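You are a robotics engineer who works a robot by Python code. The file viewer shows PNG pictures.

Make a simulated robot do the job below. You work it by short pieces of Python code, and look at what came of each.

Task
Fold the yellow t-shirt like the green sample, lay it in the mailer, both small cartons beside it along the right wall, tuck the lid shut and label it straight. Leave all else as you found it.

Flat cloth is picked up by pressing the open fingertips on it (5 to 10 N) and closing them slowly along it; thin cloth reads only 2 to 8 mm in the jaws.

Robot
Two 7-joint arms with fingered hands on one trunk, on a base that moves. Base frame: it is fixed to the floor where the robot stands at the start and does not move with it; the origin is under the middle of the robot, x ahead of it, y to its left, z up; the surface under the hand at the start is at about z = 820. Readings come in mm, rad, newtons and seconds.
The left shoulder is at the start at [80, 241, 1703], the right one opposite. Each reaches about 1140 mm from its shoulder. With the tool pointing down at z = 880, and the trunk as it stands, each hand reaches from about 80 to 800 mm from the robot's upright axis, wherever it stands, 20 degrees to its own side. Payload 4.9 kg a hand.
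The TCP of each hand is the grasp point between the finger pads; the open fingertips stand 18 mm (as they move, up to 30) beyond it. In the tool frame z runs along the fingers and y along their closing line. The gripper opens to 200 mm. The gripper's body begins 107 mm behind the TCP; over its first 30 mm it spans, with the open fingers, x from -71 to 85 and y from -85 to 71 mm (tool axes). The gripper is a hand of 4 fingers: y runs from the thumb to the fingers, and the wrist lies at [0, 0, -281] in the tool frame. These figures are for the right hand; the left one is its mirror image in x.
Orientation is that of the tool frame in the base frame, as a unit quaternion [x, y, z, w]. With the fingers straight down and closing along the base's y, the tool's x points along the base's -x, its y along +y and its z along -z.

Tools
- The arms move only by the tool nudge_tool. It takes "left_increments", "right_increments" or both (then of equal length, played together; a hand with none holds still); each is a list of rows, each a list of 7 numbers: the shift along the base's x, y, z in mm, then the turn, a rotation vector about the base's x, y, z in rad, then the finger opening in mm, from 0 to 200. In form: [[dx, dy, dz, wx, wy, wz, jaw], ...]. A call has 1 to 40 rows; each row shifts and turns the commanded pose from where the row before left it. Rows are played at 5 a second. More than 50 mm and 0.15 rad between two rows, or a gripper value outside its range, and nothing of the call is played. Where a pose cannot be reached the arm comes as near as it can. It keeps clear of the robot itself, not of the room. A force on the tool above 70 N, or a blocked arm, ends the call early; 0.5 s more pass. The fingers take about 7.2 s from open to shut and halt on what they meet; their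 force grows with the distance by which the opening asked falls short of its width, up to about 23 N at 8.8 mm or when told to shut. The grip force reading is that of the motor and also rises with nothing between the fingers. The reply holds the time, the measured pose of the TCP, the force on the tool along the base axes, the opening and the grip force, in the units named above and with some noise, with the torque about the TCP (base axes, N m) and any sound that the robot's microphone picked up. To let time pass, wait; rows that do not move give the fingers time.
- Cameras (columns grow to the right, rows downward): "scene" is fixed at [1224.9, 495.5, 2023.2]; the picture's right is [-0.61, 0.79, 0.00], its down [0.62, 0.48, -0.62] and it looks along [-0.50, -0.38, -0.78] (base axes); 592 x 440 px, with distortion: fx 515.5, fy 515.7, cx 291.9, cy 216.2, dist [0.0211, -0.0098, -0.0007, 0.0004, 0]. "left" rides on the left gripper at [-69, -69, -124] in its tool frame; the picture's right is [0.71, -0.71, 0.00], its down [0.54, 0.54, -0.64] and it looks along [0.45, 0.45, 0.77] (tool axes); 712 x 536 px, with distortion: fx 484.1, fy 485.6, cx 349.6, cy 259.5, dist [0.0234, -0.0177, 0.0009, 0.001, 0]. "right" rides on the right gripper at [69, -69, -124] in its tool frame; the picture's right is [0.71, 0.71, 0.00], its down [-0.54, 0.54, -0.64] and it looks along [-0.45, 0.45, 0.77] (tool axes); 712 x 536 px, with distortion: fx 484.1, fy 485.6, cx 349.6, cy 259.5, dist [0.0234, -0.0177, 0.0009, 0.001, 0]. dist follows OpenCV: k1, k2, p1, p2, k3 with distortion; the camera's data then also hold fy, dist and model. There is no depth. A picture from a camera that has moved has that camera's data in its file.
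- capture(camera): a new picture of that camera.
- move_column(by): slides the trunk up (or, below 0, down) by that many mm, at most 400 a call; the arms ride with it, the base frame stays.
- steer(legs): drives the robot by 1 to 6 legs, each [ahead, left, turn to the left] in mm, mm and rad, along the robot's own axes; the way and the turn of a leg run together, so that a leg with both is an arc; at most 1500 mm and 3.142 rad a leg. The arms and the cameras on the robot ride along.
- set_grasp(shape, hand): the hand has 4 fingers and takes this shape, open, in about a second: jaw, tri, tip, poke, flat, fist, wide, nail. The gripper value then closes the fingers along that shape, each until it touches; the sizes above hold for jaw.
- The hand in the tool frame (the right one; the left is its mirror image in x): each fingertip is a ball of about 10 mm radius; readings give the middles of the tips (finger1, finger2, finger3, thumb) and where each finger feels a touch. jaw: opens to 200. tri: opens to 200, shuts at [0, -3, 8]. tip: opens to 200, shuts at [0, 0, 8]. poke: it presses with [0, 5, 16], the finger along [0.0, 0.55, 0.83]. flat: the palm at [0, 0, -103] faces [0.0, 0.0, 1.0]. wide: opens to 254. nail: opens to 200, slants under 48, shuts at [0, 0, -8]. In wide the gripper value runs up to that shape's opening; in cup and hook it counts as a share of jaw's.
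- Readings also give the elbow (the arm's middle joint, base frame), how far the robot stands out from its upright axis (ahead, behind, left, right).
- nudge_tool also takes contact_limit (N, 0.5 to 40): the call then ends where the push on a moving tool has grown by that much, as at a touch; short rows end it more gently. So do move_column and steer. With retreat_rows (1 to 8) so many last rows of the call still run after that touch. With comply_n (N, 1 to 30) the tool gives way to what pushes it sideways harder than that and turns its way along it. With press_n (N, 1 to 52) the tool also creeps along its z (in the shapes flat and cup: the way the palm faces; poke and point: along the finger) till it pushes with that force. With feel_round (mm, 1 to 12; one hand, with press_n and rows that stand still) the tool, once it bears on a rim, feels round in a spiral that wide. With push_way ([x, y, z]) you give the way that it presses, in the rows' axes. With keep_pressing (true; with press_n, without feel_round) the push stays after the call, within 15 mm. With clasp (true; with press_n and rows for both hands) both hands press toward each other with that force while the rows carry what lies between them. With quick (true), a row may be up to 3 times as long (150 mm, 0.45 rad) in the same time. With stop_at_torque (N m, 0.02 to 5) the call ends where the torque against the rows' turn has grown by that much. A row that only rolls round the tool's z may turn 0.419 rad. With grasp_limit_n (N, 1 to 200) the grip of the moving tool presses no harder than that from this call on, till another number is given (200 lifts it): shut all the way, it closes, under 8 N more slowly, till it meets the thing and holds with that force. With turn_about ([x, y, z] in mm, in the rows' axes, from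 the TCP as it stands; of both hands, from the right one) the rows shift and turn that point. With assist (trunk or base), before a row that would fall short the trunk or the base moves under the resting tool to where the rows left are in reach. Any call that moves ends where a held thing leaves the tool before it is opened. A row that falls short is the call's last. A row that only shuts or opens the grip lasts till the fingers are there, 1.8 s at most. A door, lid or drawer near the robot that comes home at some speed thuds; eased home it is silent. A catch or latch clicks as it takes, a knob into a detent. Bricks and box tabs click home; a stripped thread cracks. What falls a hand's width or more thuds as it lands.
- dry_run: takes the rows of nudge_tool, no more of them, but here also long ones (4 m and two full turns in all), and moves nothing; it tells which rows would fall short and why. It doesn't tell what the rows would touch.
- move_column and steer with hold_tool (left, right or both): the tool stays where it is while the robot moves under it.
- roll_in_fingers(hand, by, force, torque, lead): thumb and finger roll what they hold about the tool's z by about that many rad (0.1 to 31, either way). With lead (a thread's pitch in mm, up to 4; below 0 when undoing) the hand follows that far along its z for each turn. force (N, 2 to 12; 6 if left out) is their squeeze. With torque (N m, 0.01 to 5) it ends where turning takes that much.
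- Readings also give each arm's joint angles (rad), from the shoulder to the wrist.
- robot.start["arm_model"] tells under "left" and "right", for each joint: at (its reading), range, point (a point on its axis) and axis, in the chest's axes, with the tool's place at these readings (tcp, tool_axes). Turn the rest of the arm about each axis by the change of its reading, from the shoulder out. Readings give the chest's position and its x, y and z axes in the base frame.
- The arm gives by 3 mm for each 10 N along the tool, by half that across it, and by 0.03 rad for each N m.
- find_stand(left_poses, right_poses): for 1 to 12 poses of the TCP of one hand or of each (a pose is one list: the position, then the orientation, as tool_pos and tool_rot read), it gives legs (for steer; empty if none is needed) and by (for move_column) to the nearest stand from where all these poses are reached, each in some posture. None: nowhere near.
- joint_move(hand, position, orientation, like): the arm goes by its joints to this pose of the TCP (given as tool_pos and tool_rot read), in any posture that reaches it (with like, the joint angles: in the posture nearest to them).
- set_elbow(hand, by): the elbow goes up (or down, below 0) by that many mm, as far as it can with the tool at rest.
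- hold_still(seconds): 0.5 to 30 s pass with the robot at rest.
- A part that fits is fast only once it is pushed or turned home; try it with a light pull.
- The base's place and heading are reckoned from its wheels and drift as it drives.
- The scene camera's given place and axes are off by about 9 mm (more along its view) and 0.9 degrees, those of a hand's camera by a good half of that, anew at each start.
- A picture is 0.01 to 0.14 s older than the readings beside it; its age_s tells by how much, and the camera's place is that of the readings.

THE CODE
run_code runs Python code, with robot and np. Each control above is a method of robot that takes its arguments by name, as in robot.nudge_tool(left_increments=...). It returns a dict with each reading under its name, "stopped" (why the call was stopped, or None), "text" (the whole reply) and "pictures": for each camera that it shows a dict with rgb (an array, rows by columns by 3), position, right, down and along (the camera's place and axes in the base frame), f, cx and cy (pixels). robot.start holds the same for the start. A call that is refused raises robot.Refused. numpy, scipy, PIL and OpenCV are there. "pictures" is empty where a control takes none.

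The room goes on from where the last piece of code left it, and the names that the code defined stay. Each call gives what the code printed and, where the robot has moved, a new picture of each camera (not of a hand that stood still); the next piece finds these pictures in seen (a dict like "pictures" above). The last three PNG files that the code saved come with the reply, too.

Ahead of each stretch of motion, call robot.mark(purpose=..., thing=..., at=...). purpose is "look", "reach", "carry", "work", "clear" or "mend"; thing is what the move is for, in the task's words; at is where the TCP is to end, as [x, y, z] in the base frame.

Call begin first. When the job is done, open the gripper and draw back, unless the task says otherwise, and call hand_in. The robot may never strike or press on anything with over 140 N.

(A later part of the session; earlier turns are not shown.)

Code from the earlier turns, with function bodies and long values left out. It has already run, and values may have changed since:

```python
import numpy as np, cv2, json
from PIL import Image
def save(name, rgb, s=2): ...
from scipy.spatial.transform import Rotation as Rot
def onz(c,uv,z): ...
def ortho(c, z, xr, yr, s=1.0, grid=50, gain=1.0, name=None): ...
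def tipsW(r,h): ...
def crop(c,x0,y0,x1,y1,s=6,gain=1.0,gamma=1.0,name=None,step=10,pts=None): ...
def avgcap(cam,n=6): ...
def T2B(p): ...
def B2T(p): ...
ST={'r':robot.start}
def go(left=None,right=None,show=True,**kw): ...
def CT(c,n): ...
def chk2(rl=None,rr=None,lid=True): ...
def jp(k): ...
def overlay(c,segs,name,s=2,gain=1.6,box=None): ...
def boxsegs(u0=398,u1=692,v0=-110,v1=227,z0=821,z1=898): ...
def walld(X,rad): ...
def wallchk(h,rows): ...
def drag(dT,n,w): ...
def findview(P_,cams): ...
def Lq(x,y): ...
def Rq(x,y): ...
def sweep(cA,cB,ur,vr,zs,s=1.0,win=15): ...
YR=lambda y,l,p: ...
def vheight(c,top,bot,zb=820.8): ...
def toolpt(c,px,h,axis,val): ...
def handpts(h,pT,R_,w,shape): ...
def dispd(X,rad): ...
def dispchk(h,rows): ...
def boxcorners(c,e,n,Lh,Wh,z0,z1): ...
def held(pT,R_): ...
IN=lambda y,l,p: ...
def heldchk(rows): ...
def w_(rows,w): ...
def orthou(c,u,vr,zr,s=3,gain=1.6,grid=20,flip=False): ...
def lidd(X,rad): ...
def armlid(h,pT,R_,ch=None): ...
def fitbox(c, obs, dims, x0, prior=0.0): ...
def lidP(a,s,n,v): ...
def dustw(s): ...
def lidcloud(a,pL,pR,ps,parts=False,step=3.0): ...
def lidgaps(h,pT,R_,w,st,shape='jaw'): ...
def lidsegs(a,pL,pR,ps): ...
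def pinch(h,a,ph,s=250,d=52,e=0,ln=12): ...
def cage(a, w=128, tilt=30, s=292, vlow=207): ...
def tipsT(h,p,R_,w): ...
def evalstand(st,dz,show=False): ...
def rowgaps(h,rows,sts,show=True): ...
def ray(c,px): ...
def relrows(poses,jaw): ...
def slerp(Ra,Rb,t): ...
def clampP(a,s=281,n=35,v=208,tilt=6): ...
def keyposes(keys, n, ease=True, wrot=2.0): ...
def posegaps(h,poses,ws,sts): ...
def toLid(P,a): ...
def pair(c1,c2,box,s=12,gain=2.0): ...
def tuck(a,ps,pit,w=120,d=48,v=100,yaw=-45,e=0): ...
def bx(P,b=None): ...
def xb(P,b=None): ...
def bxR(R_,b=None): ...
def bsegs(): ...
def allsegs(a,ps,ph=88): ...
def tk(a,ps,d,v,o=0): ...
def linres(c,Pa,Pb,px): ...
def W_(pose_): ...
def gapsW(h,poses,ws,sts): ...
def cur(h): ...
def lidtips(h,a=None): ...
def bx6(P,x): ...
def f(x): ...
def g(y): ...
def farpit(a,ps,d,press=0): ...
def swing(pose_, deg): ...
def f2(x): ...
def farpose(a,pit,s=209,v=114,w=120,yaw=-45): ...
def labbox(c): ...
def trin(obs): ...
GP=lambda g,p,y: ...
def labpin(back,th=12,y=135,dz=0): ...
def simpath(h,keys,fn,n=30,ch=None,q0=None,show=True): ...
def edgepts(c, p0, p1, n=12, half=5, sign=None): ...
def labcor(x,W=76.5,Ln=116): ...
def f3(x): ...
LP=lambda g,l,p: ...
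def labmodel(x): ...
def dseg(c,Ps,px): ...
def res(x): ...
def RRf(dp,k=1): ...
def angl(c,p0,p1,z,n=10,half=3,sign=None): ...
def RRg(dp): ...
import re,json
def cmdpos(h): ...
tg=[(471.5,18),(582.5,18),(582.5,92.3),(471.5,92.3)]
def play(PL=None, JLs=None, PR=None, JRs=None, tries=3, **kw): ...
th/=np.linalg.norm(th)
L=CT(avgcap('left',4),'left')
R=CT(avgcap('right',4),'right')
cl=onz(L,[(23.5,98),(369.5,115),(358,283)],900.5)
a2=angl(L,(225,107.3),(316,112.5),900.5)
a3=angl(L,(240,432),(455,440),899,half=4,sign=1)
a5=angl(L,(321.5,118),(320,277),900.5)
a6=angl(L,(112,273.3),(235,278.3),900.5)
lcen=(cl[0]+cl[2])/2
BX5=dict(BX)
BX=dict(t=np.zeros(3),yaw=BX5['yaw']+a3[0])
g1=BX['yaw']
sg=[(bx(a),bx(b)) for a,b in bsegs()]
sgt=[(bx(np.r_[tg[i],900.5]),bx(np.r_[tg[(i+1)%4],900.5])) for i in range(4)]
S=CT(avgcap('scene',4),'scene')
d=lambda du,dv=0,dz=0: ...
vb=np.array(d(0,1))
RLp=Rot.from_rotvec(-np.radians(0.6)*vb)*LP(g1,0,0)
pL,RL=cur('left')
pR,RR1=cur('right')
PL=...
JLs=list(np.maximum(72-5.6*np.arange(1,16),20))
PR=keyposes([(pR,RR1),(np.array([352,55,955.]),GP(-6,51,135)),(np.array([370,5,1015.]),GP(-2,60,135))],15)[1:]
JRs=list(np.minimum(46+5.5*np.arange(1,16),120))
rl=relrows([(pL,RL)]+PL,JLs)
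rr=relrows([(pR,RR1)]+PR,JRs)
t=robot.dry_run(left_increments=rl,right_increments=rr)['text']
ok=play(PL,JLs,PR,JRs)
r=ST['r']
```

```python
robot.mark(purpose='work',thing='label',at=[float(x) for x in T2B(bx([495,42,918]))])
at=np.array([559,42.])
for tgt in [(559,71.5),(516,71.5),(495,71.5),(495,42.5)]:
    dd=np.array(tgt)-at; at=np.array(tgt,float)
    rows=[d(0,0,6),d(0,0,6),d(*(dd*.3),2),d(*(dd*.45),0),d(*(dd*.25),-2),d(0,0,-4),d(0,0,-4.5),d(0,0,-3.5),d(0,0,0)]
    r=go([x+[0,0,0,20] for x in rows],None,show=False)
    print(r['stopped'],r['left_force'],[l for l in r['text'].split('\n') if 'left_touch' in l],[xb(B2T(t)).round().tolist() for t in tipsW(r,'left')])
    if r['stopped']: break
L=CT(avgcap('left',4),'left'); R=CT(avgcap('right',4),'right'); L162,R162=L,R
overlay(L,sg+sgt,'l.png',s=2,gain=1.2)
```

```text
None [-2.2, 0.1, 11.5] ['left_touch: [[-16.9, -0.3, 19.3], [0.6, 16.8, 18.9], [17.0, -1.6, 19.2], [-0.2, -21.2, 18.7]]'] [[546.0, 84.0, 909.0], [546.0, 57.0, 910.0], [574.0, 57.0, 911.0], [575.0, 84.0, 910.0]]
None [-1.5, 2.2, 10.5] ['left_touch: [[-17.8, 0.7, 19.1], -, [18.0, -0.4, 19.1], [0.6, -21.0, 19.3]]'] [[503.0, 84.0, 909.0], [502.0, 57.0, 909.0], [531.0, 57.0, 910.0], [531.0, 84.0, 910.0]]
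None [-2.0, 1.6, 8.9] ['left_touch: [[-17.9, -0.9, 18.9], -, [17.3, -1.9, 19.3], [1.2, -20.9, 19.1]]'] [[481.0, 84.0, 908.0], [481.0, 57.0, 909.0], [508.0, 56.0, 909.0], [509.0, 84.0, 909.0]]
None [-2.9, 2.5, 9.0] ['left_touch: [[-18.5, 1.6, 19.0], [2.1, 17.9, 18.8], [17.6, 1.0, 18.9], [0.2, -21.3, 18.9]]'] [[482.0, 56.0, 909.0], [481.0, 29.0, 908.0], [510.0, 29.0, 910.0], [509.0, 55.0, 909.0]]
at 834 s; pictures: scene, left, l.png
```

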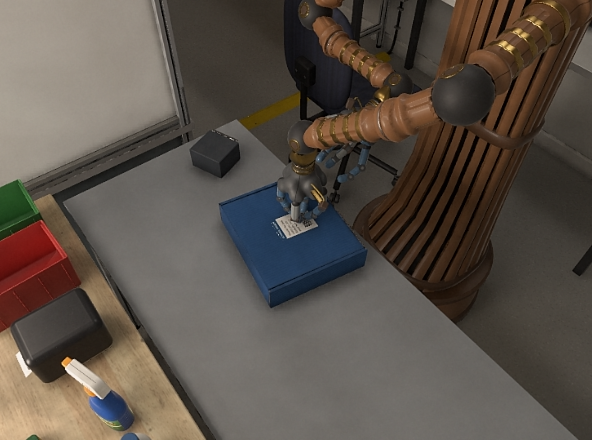

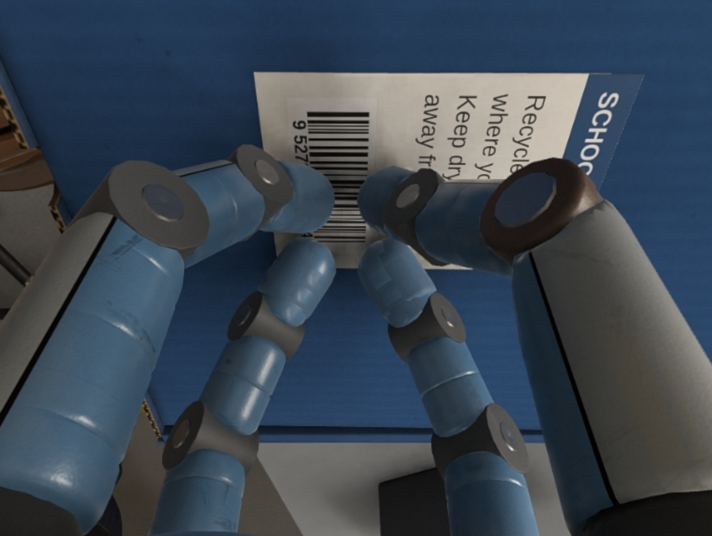

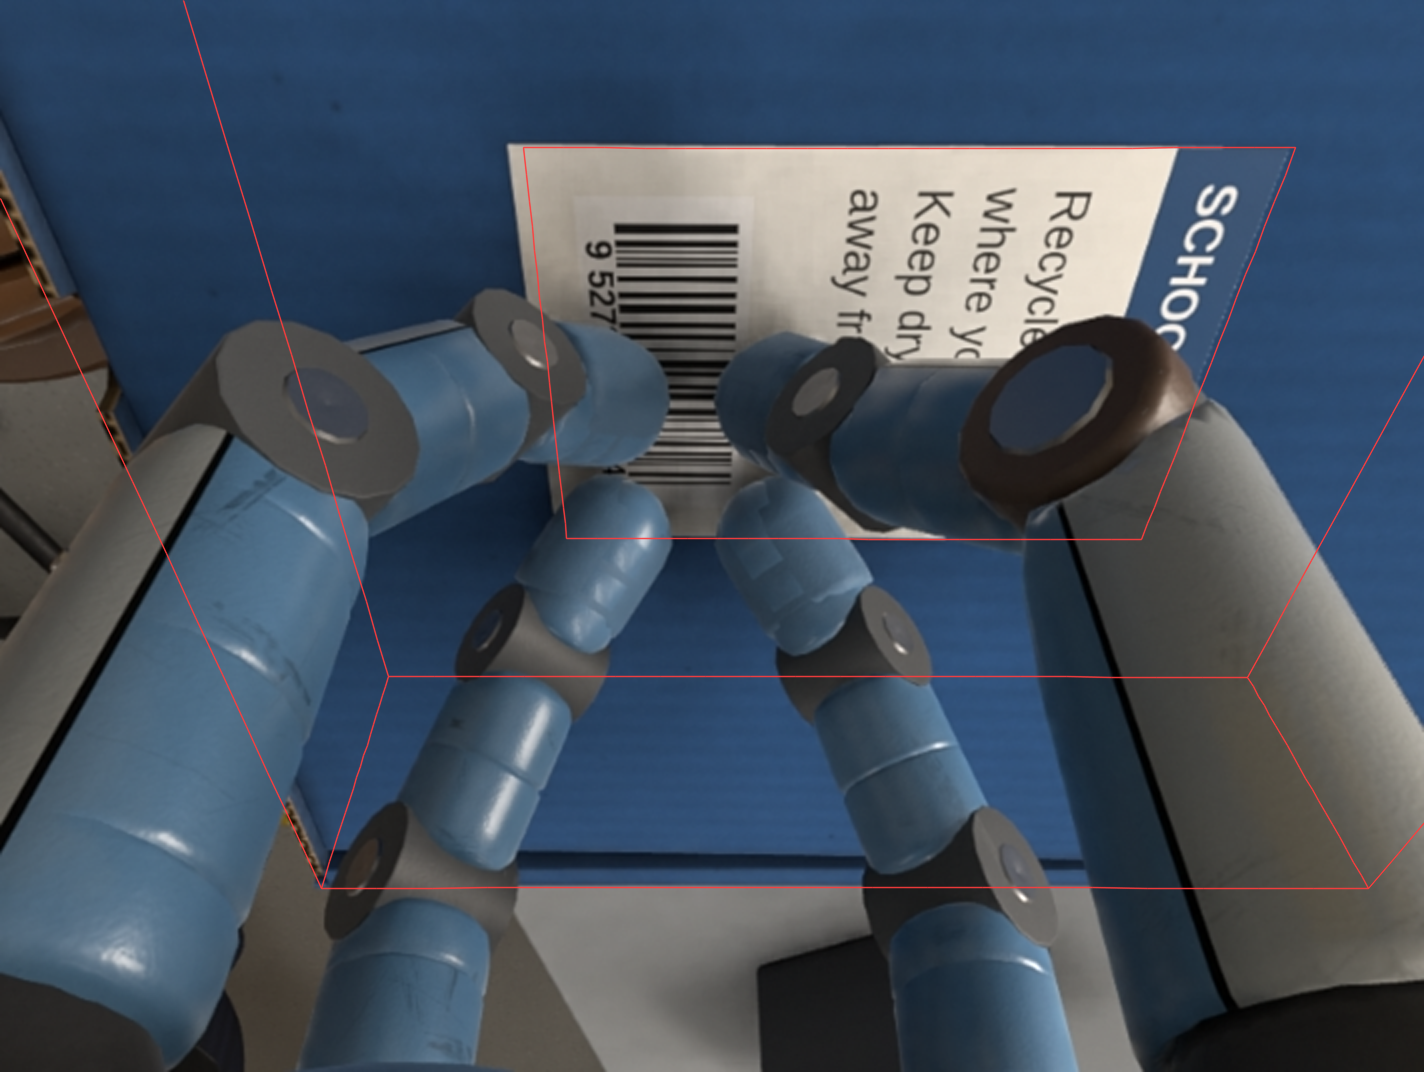

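```python
pc=cmdpos('left'); pL,RL=cur('left')
PL=[(pc+[0,0,6],RL),(pc+[0,0,14],RL)]+keyposes([(pc+[0,0,26],RL),(pc+[-8,40,90],RL),(np.array([450,250,1070.]),RL)],18,ease=False)
PL+= [(PL[-1][0]+[-1,6,1],RL)]
JLs=[20,20,20]+list(np.minimum(20+5.6*np.arange(1,len(PL)-2),120))
rl=relrows([(pc,RL)]+PL,JLs); print(len(rl),chk2(rl,None,lid=False)); t=robot.dry_run(left_increments=rl)['text']; assert 'every row' in t,t
robot.mark(purpose='clear',thing='label',at=[float(x) for x in T2B(PL[-1][0])])
ok=play(PL,JLs); print(ok)
L=CT(avgcap('left',4),'left'); R=CT(avgcap('right',4),'right'); S=CT(avgcap('scene',6),'scene'); L163,R163,S163=L,R,S
crop(S,200,150,390,320,s=6,name='s.png',gain=1.3); save('r.png',np.clip(np.asarray(R['rgb'])*1.4,0,255)); save('l.png',np.clip(np.asarray(L['rgb'])*1.4,0,255))
```

```text
left n 22 elbow v 359 554 end [ 302.  554. 1606.] lid 197 err 0.0 step 16 0.0
hand-hand 2 at 8 hand-lid {'left': 132, 'right': 278} lowest {'left': 905, 'right': 958}
22 False
t 838.8 stopped None
["left joints allow a turn about the tool's z of: [4.887, -1.047]", 'stops so far: 2']
left T [ 449.1  257.  1071.3] F [-1.2  0.8 -1.2] w 119.6 gf 0.0 elb [ 300.6  554.5 1608. ]
right T [ 370.9    5.9 1014.5] F [-1.9 -3.2 -3.2] w 119.1 gf 0.1 elb [  87.1 -397.7 1181. ]
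True
at 839 s; pictures: scene, left, s.png, r.png, l.png
```

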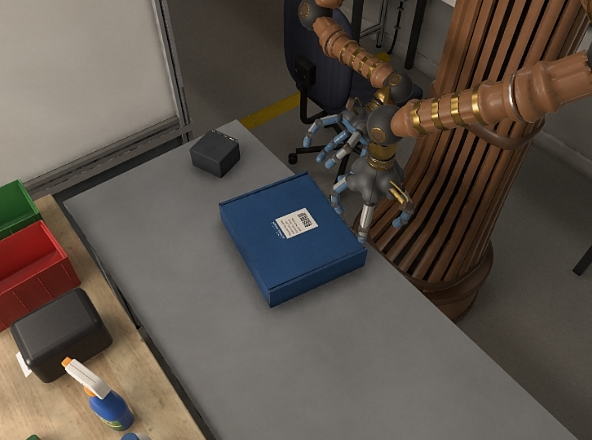

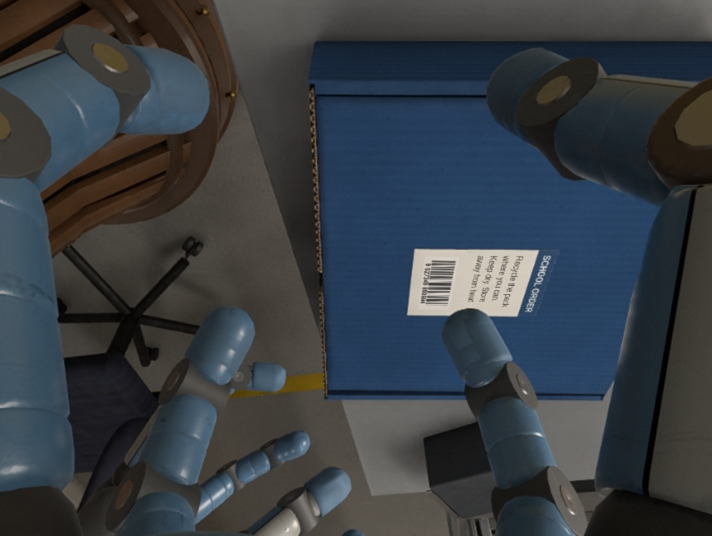

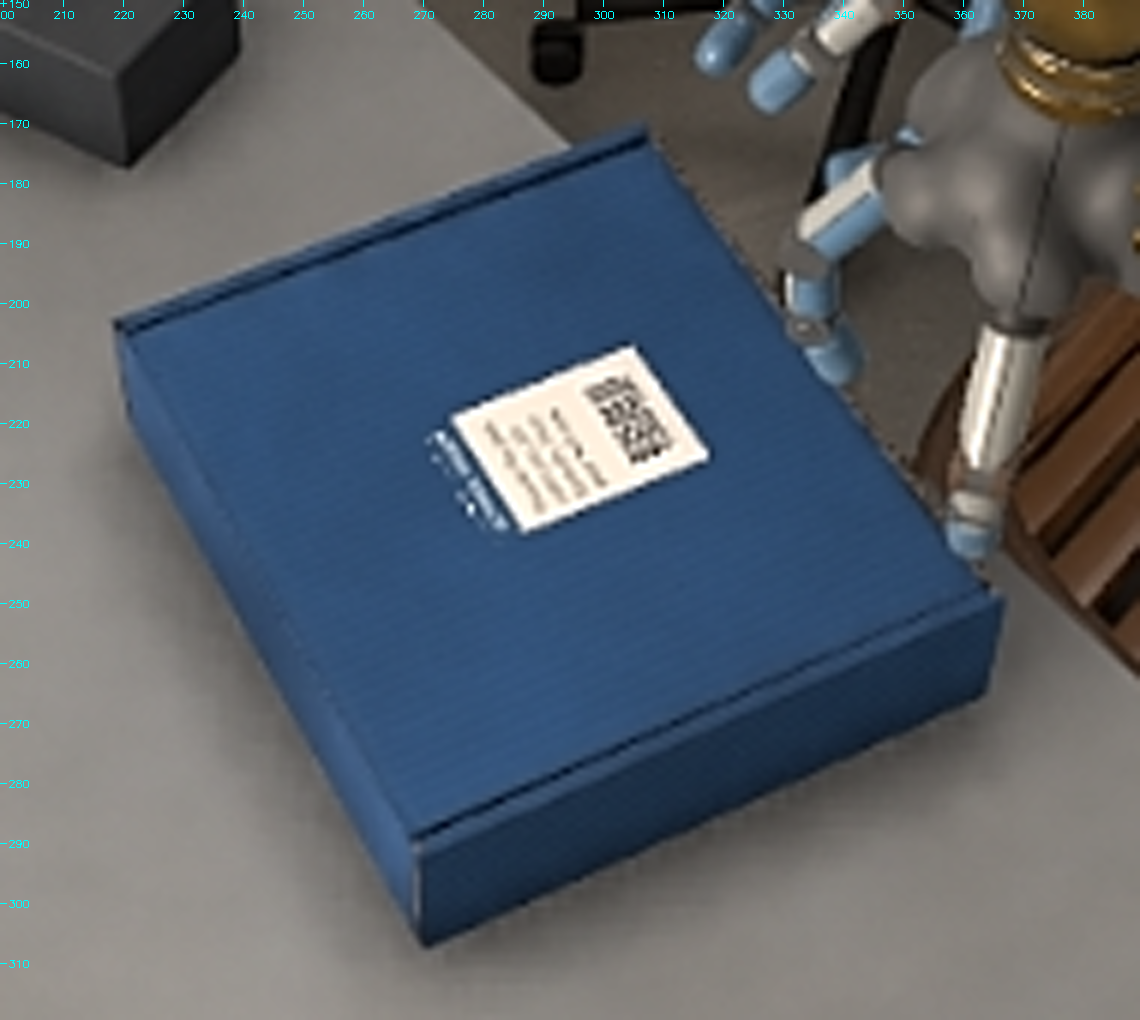

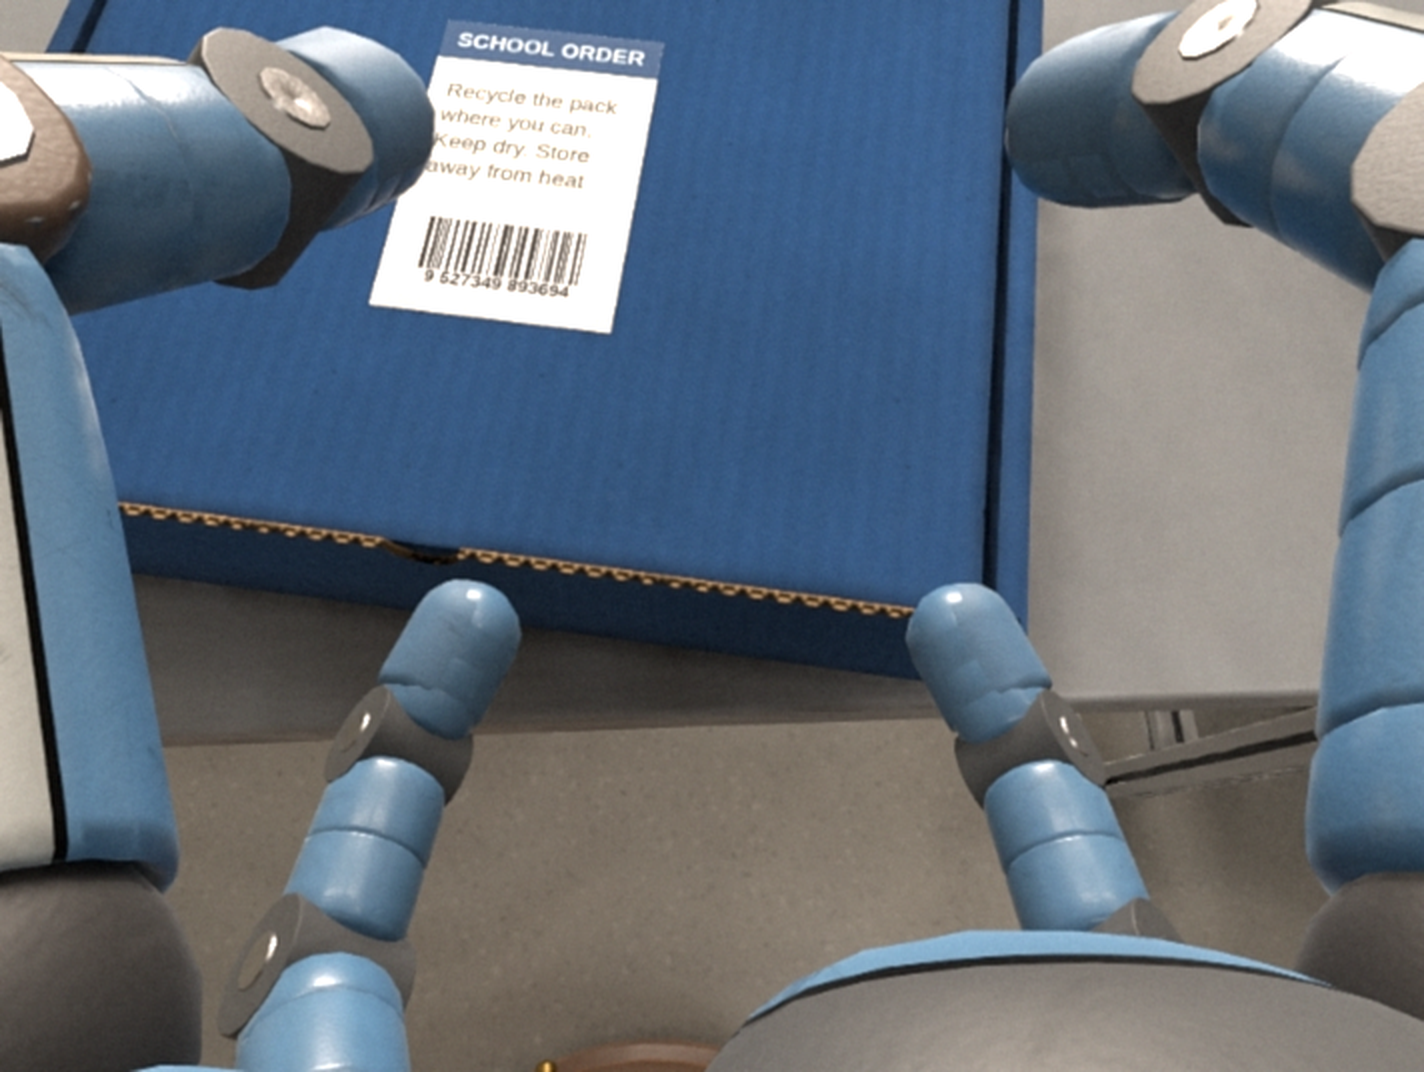

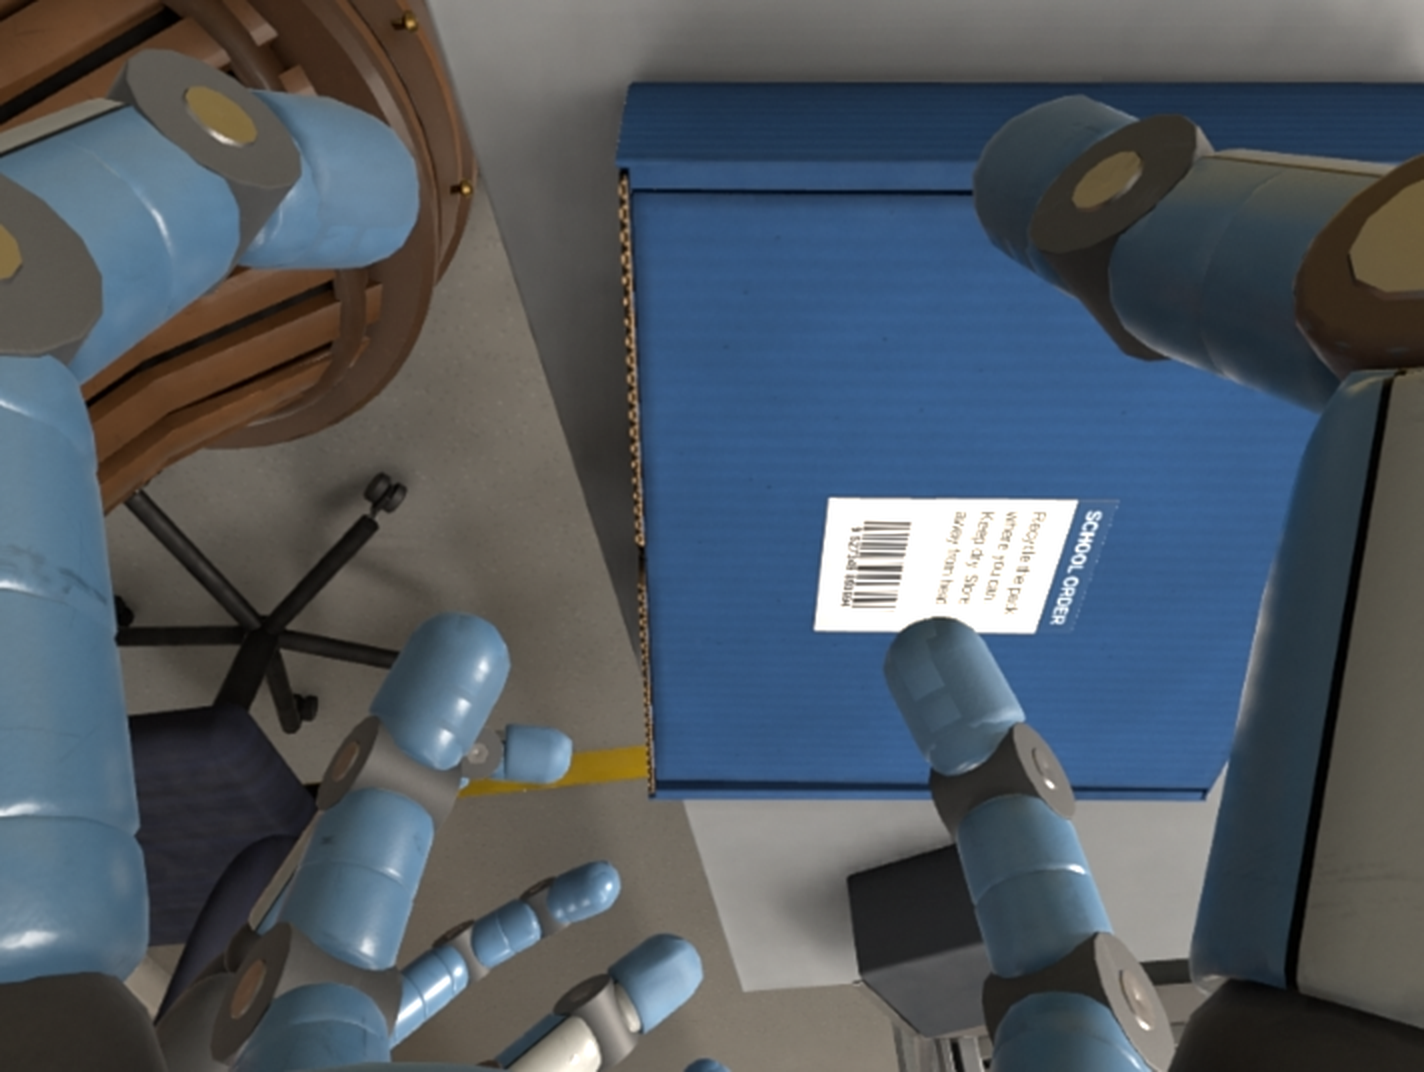

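```python
print([l for l in ST['r']['text'].split('\n') if any(k in l.lower() for k in ('sound','heard','touch','stop'))])
print('L label',angl(L,(420,249),(533,250),900.5),angl(L,(414,253),(407.7,311),900.5),'box',angl(L,(330,95.5),(480,96.5),899),angl(L,(335,398.5),(460,399),898,half=3))
print('R label',angl(R,(190,152.8),(300,165.3),900.5),angl(R,(328,45),(306,160),900.5),'box front',angl(R,(235,274),(450,302.5),899,half=3))
# height of the lid's front edge corners against the side wall's top, from scene + left pictures
print('lid front-left corner',trin([(L,np.array([317.5,96.5])),(S,np.array([363.5,247.5]))]))
print('wall top front-left',trin([(L,np.array([309,82.5])),(S,np.array([366.3,249.5]))]))
s0=np.asarray(robot.start['pictures']['scene']['rgb']); s1=np.asarray(S['rgb']).astype(np.uint8)
Image.fromarray(np.hstack([s0,s1])).resize((1776,660),Image.LANCZOS).save('s.png')
ortho(R,900.5,(380,660),(-110,200),s=3,grid=0,gain=1.3,name='r.png')
```

```text
['stops so far: 2']
L label (np.float64(-0.45), array([516.5,  96.7]), np.float64(0.12)) (np.float64(0.0), array([467.7,  61.1]), np.float64(0.1)) box (np.float64(-0.22), array([451.5, 218.6]), np.float64(0.07)) (np.float64(-1.33), array([ 468.5, -108. ]), np.float64(1.58))
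R label (np.float64(-0.11), array([466.9,  54.1]), np.float64(0.07)) (np.float64(0.0), array([514.2,  17.1]), np.float64(0.06)) box front (np.float64(-0.46), array([393.5, -16. ]), np.float64(0.53))
lid front-left corner (array([427.41399462, 241.79667252, 893.7316865 ]), [[-0.7, -1.7], [-0.3, -0.3]])
wall top front-left (array([423.34338282, 249.49221044, 889.13145146]), [[-0.6, -1.4], [-0.2, -0.2]])
at 839 s; pictures: s.png, r.png
```

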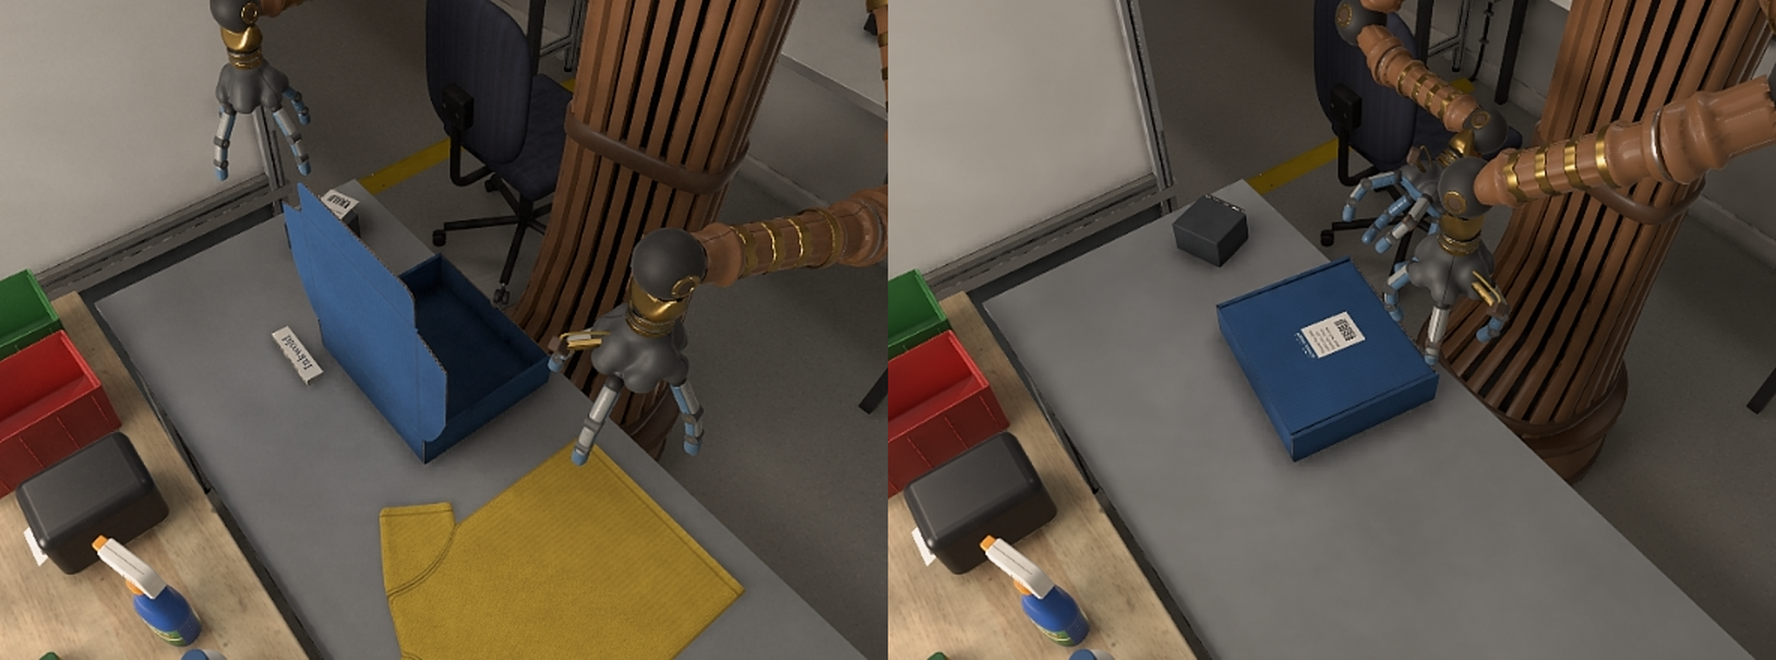

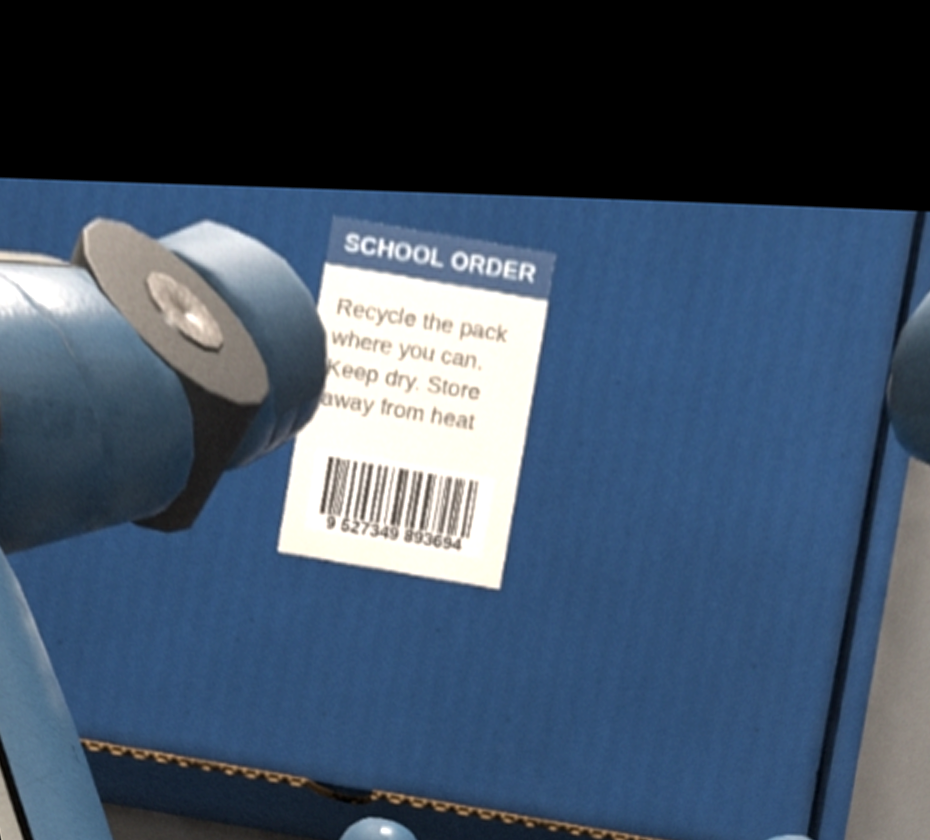

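Request:
hand_in()

```text
Handed in.
```

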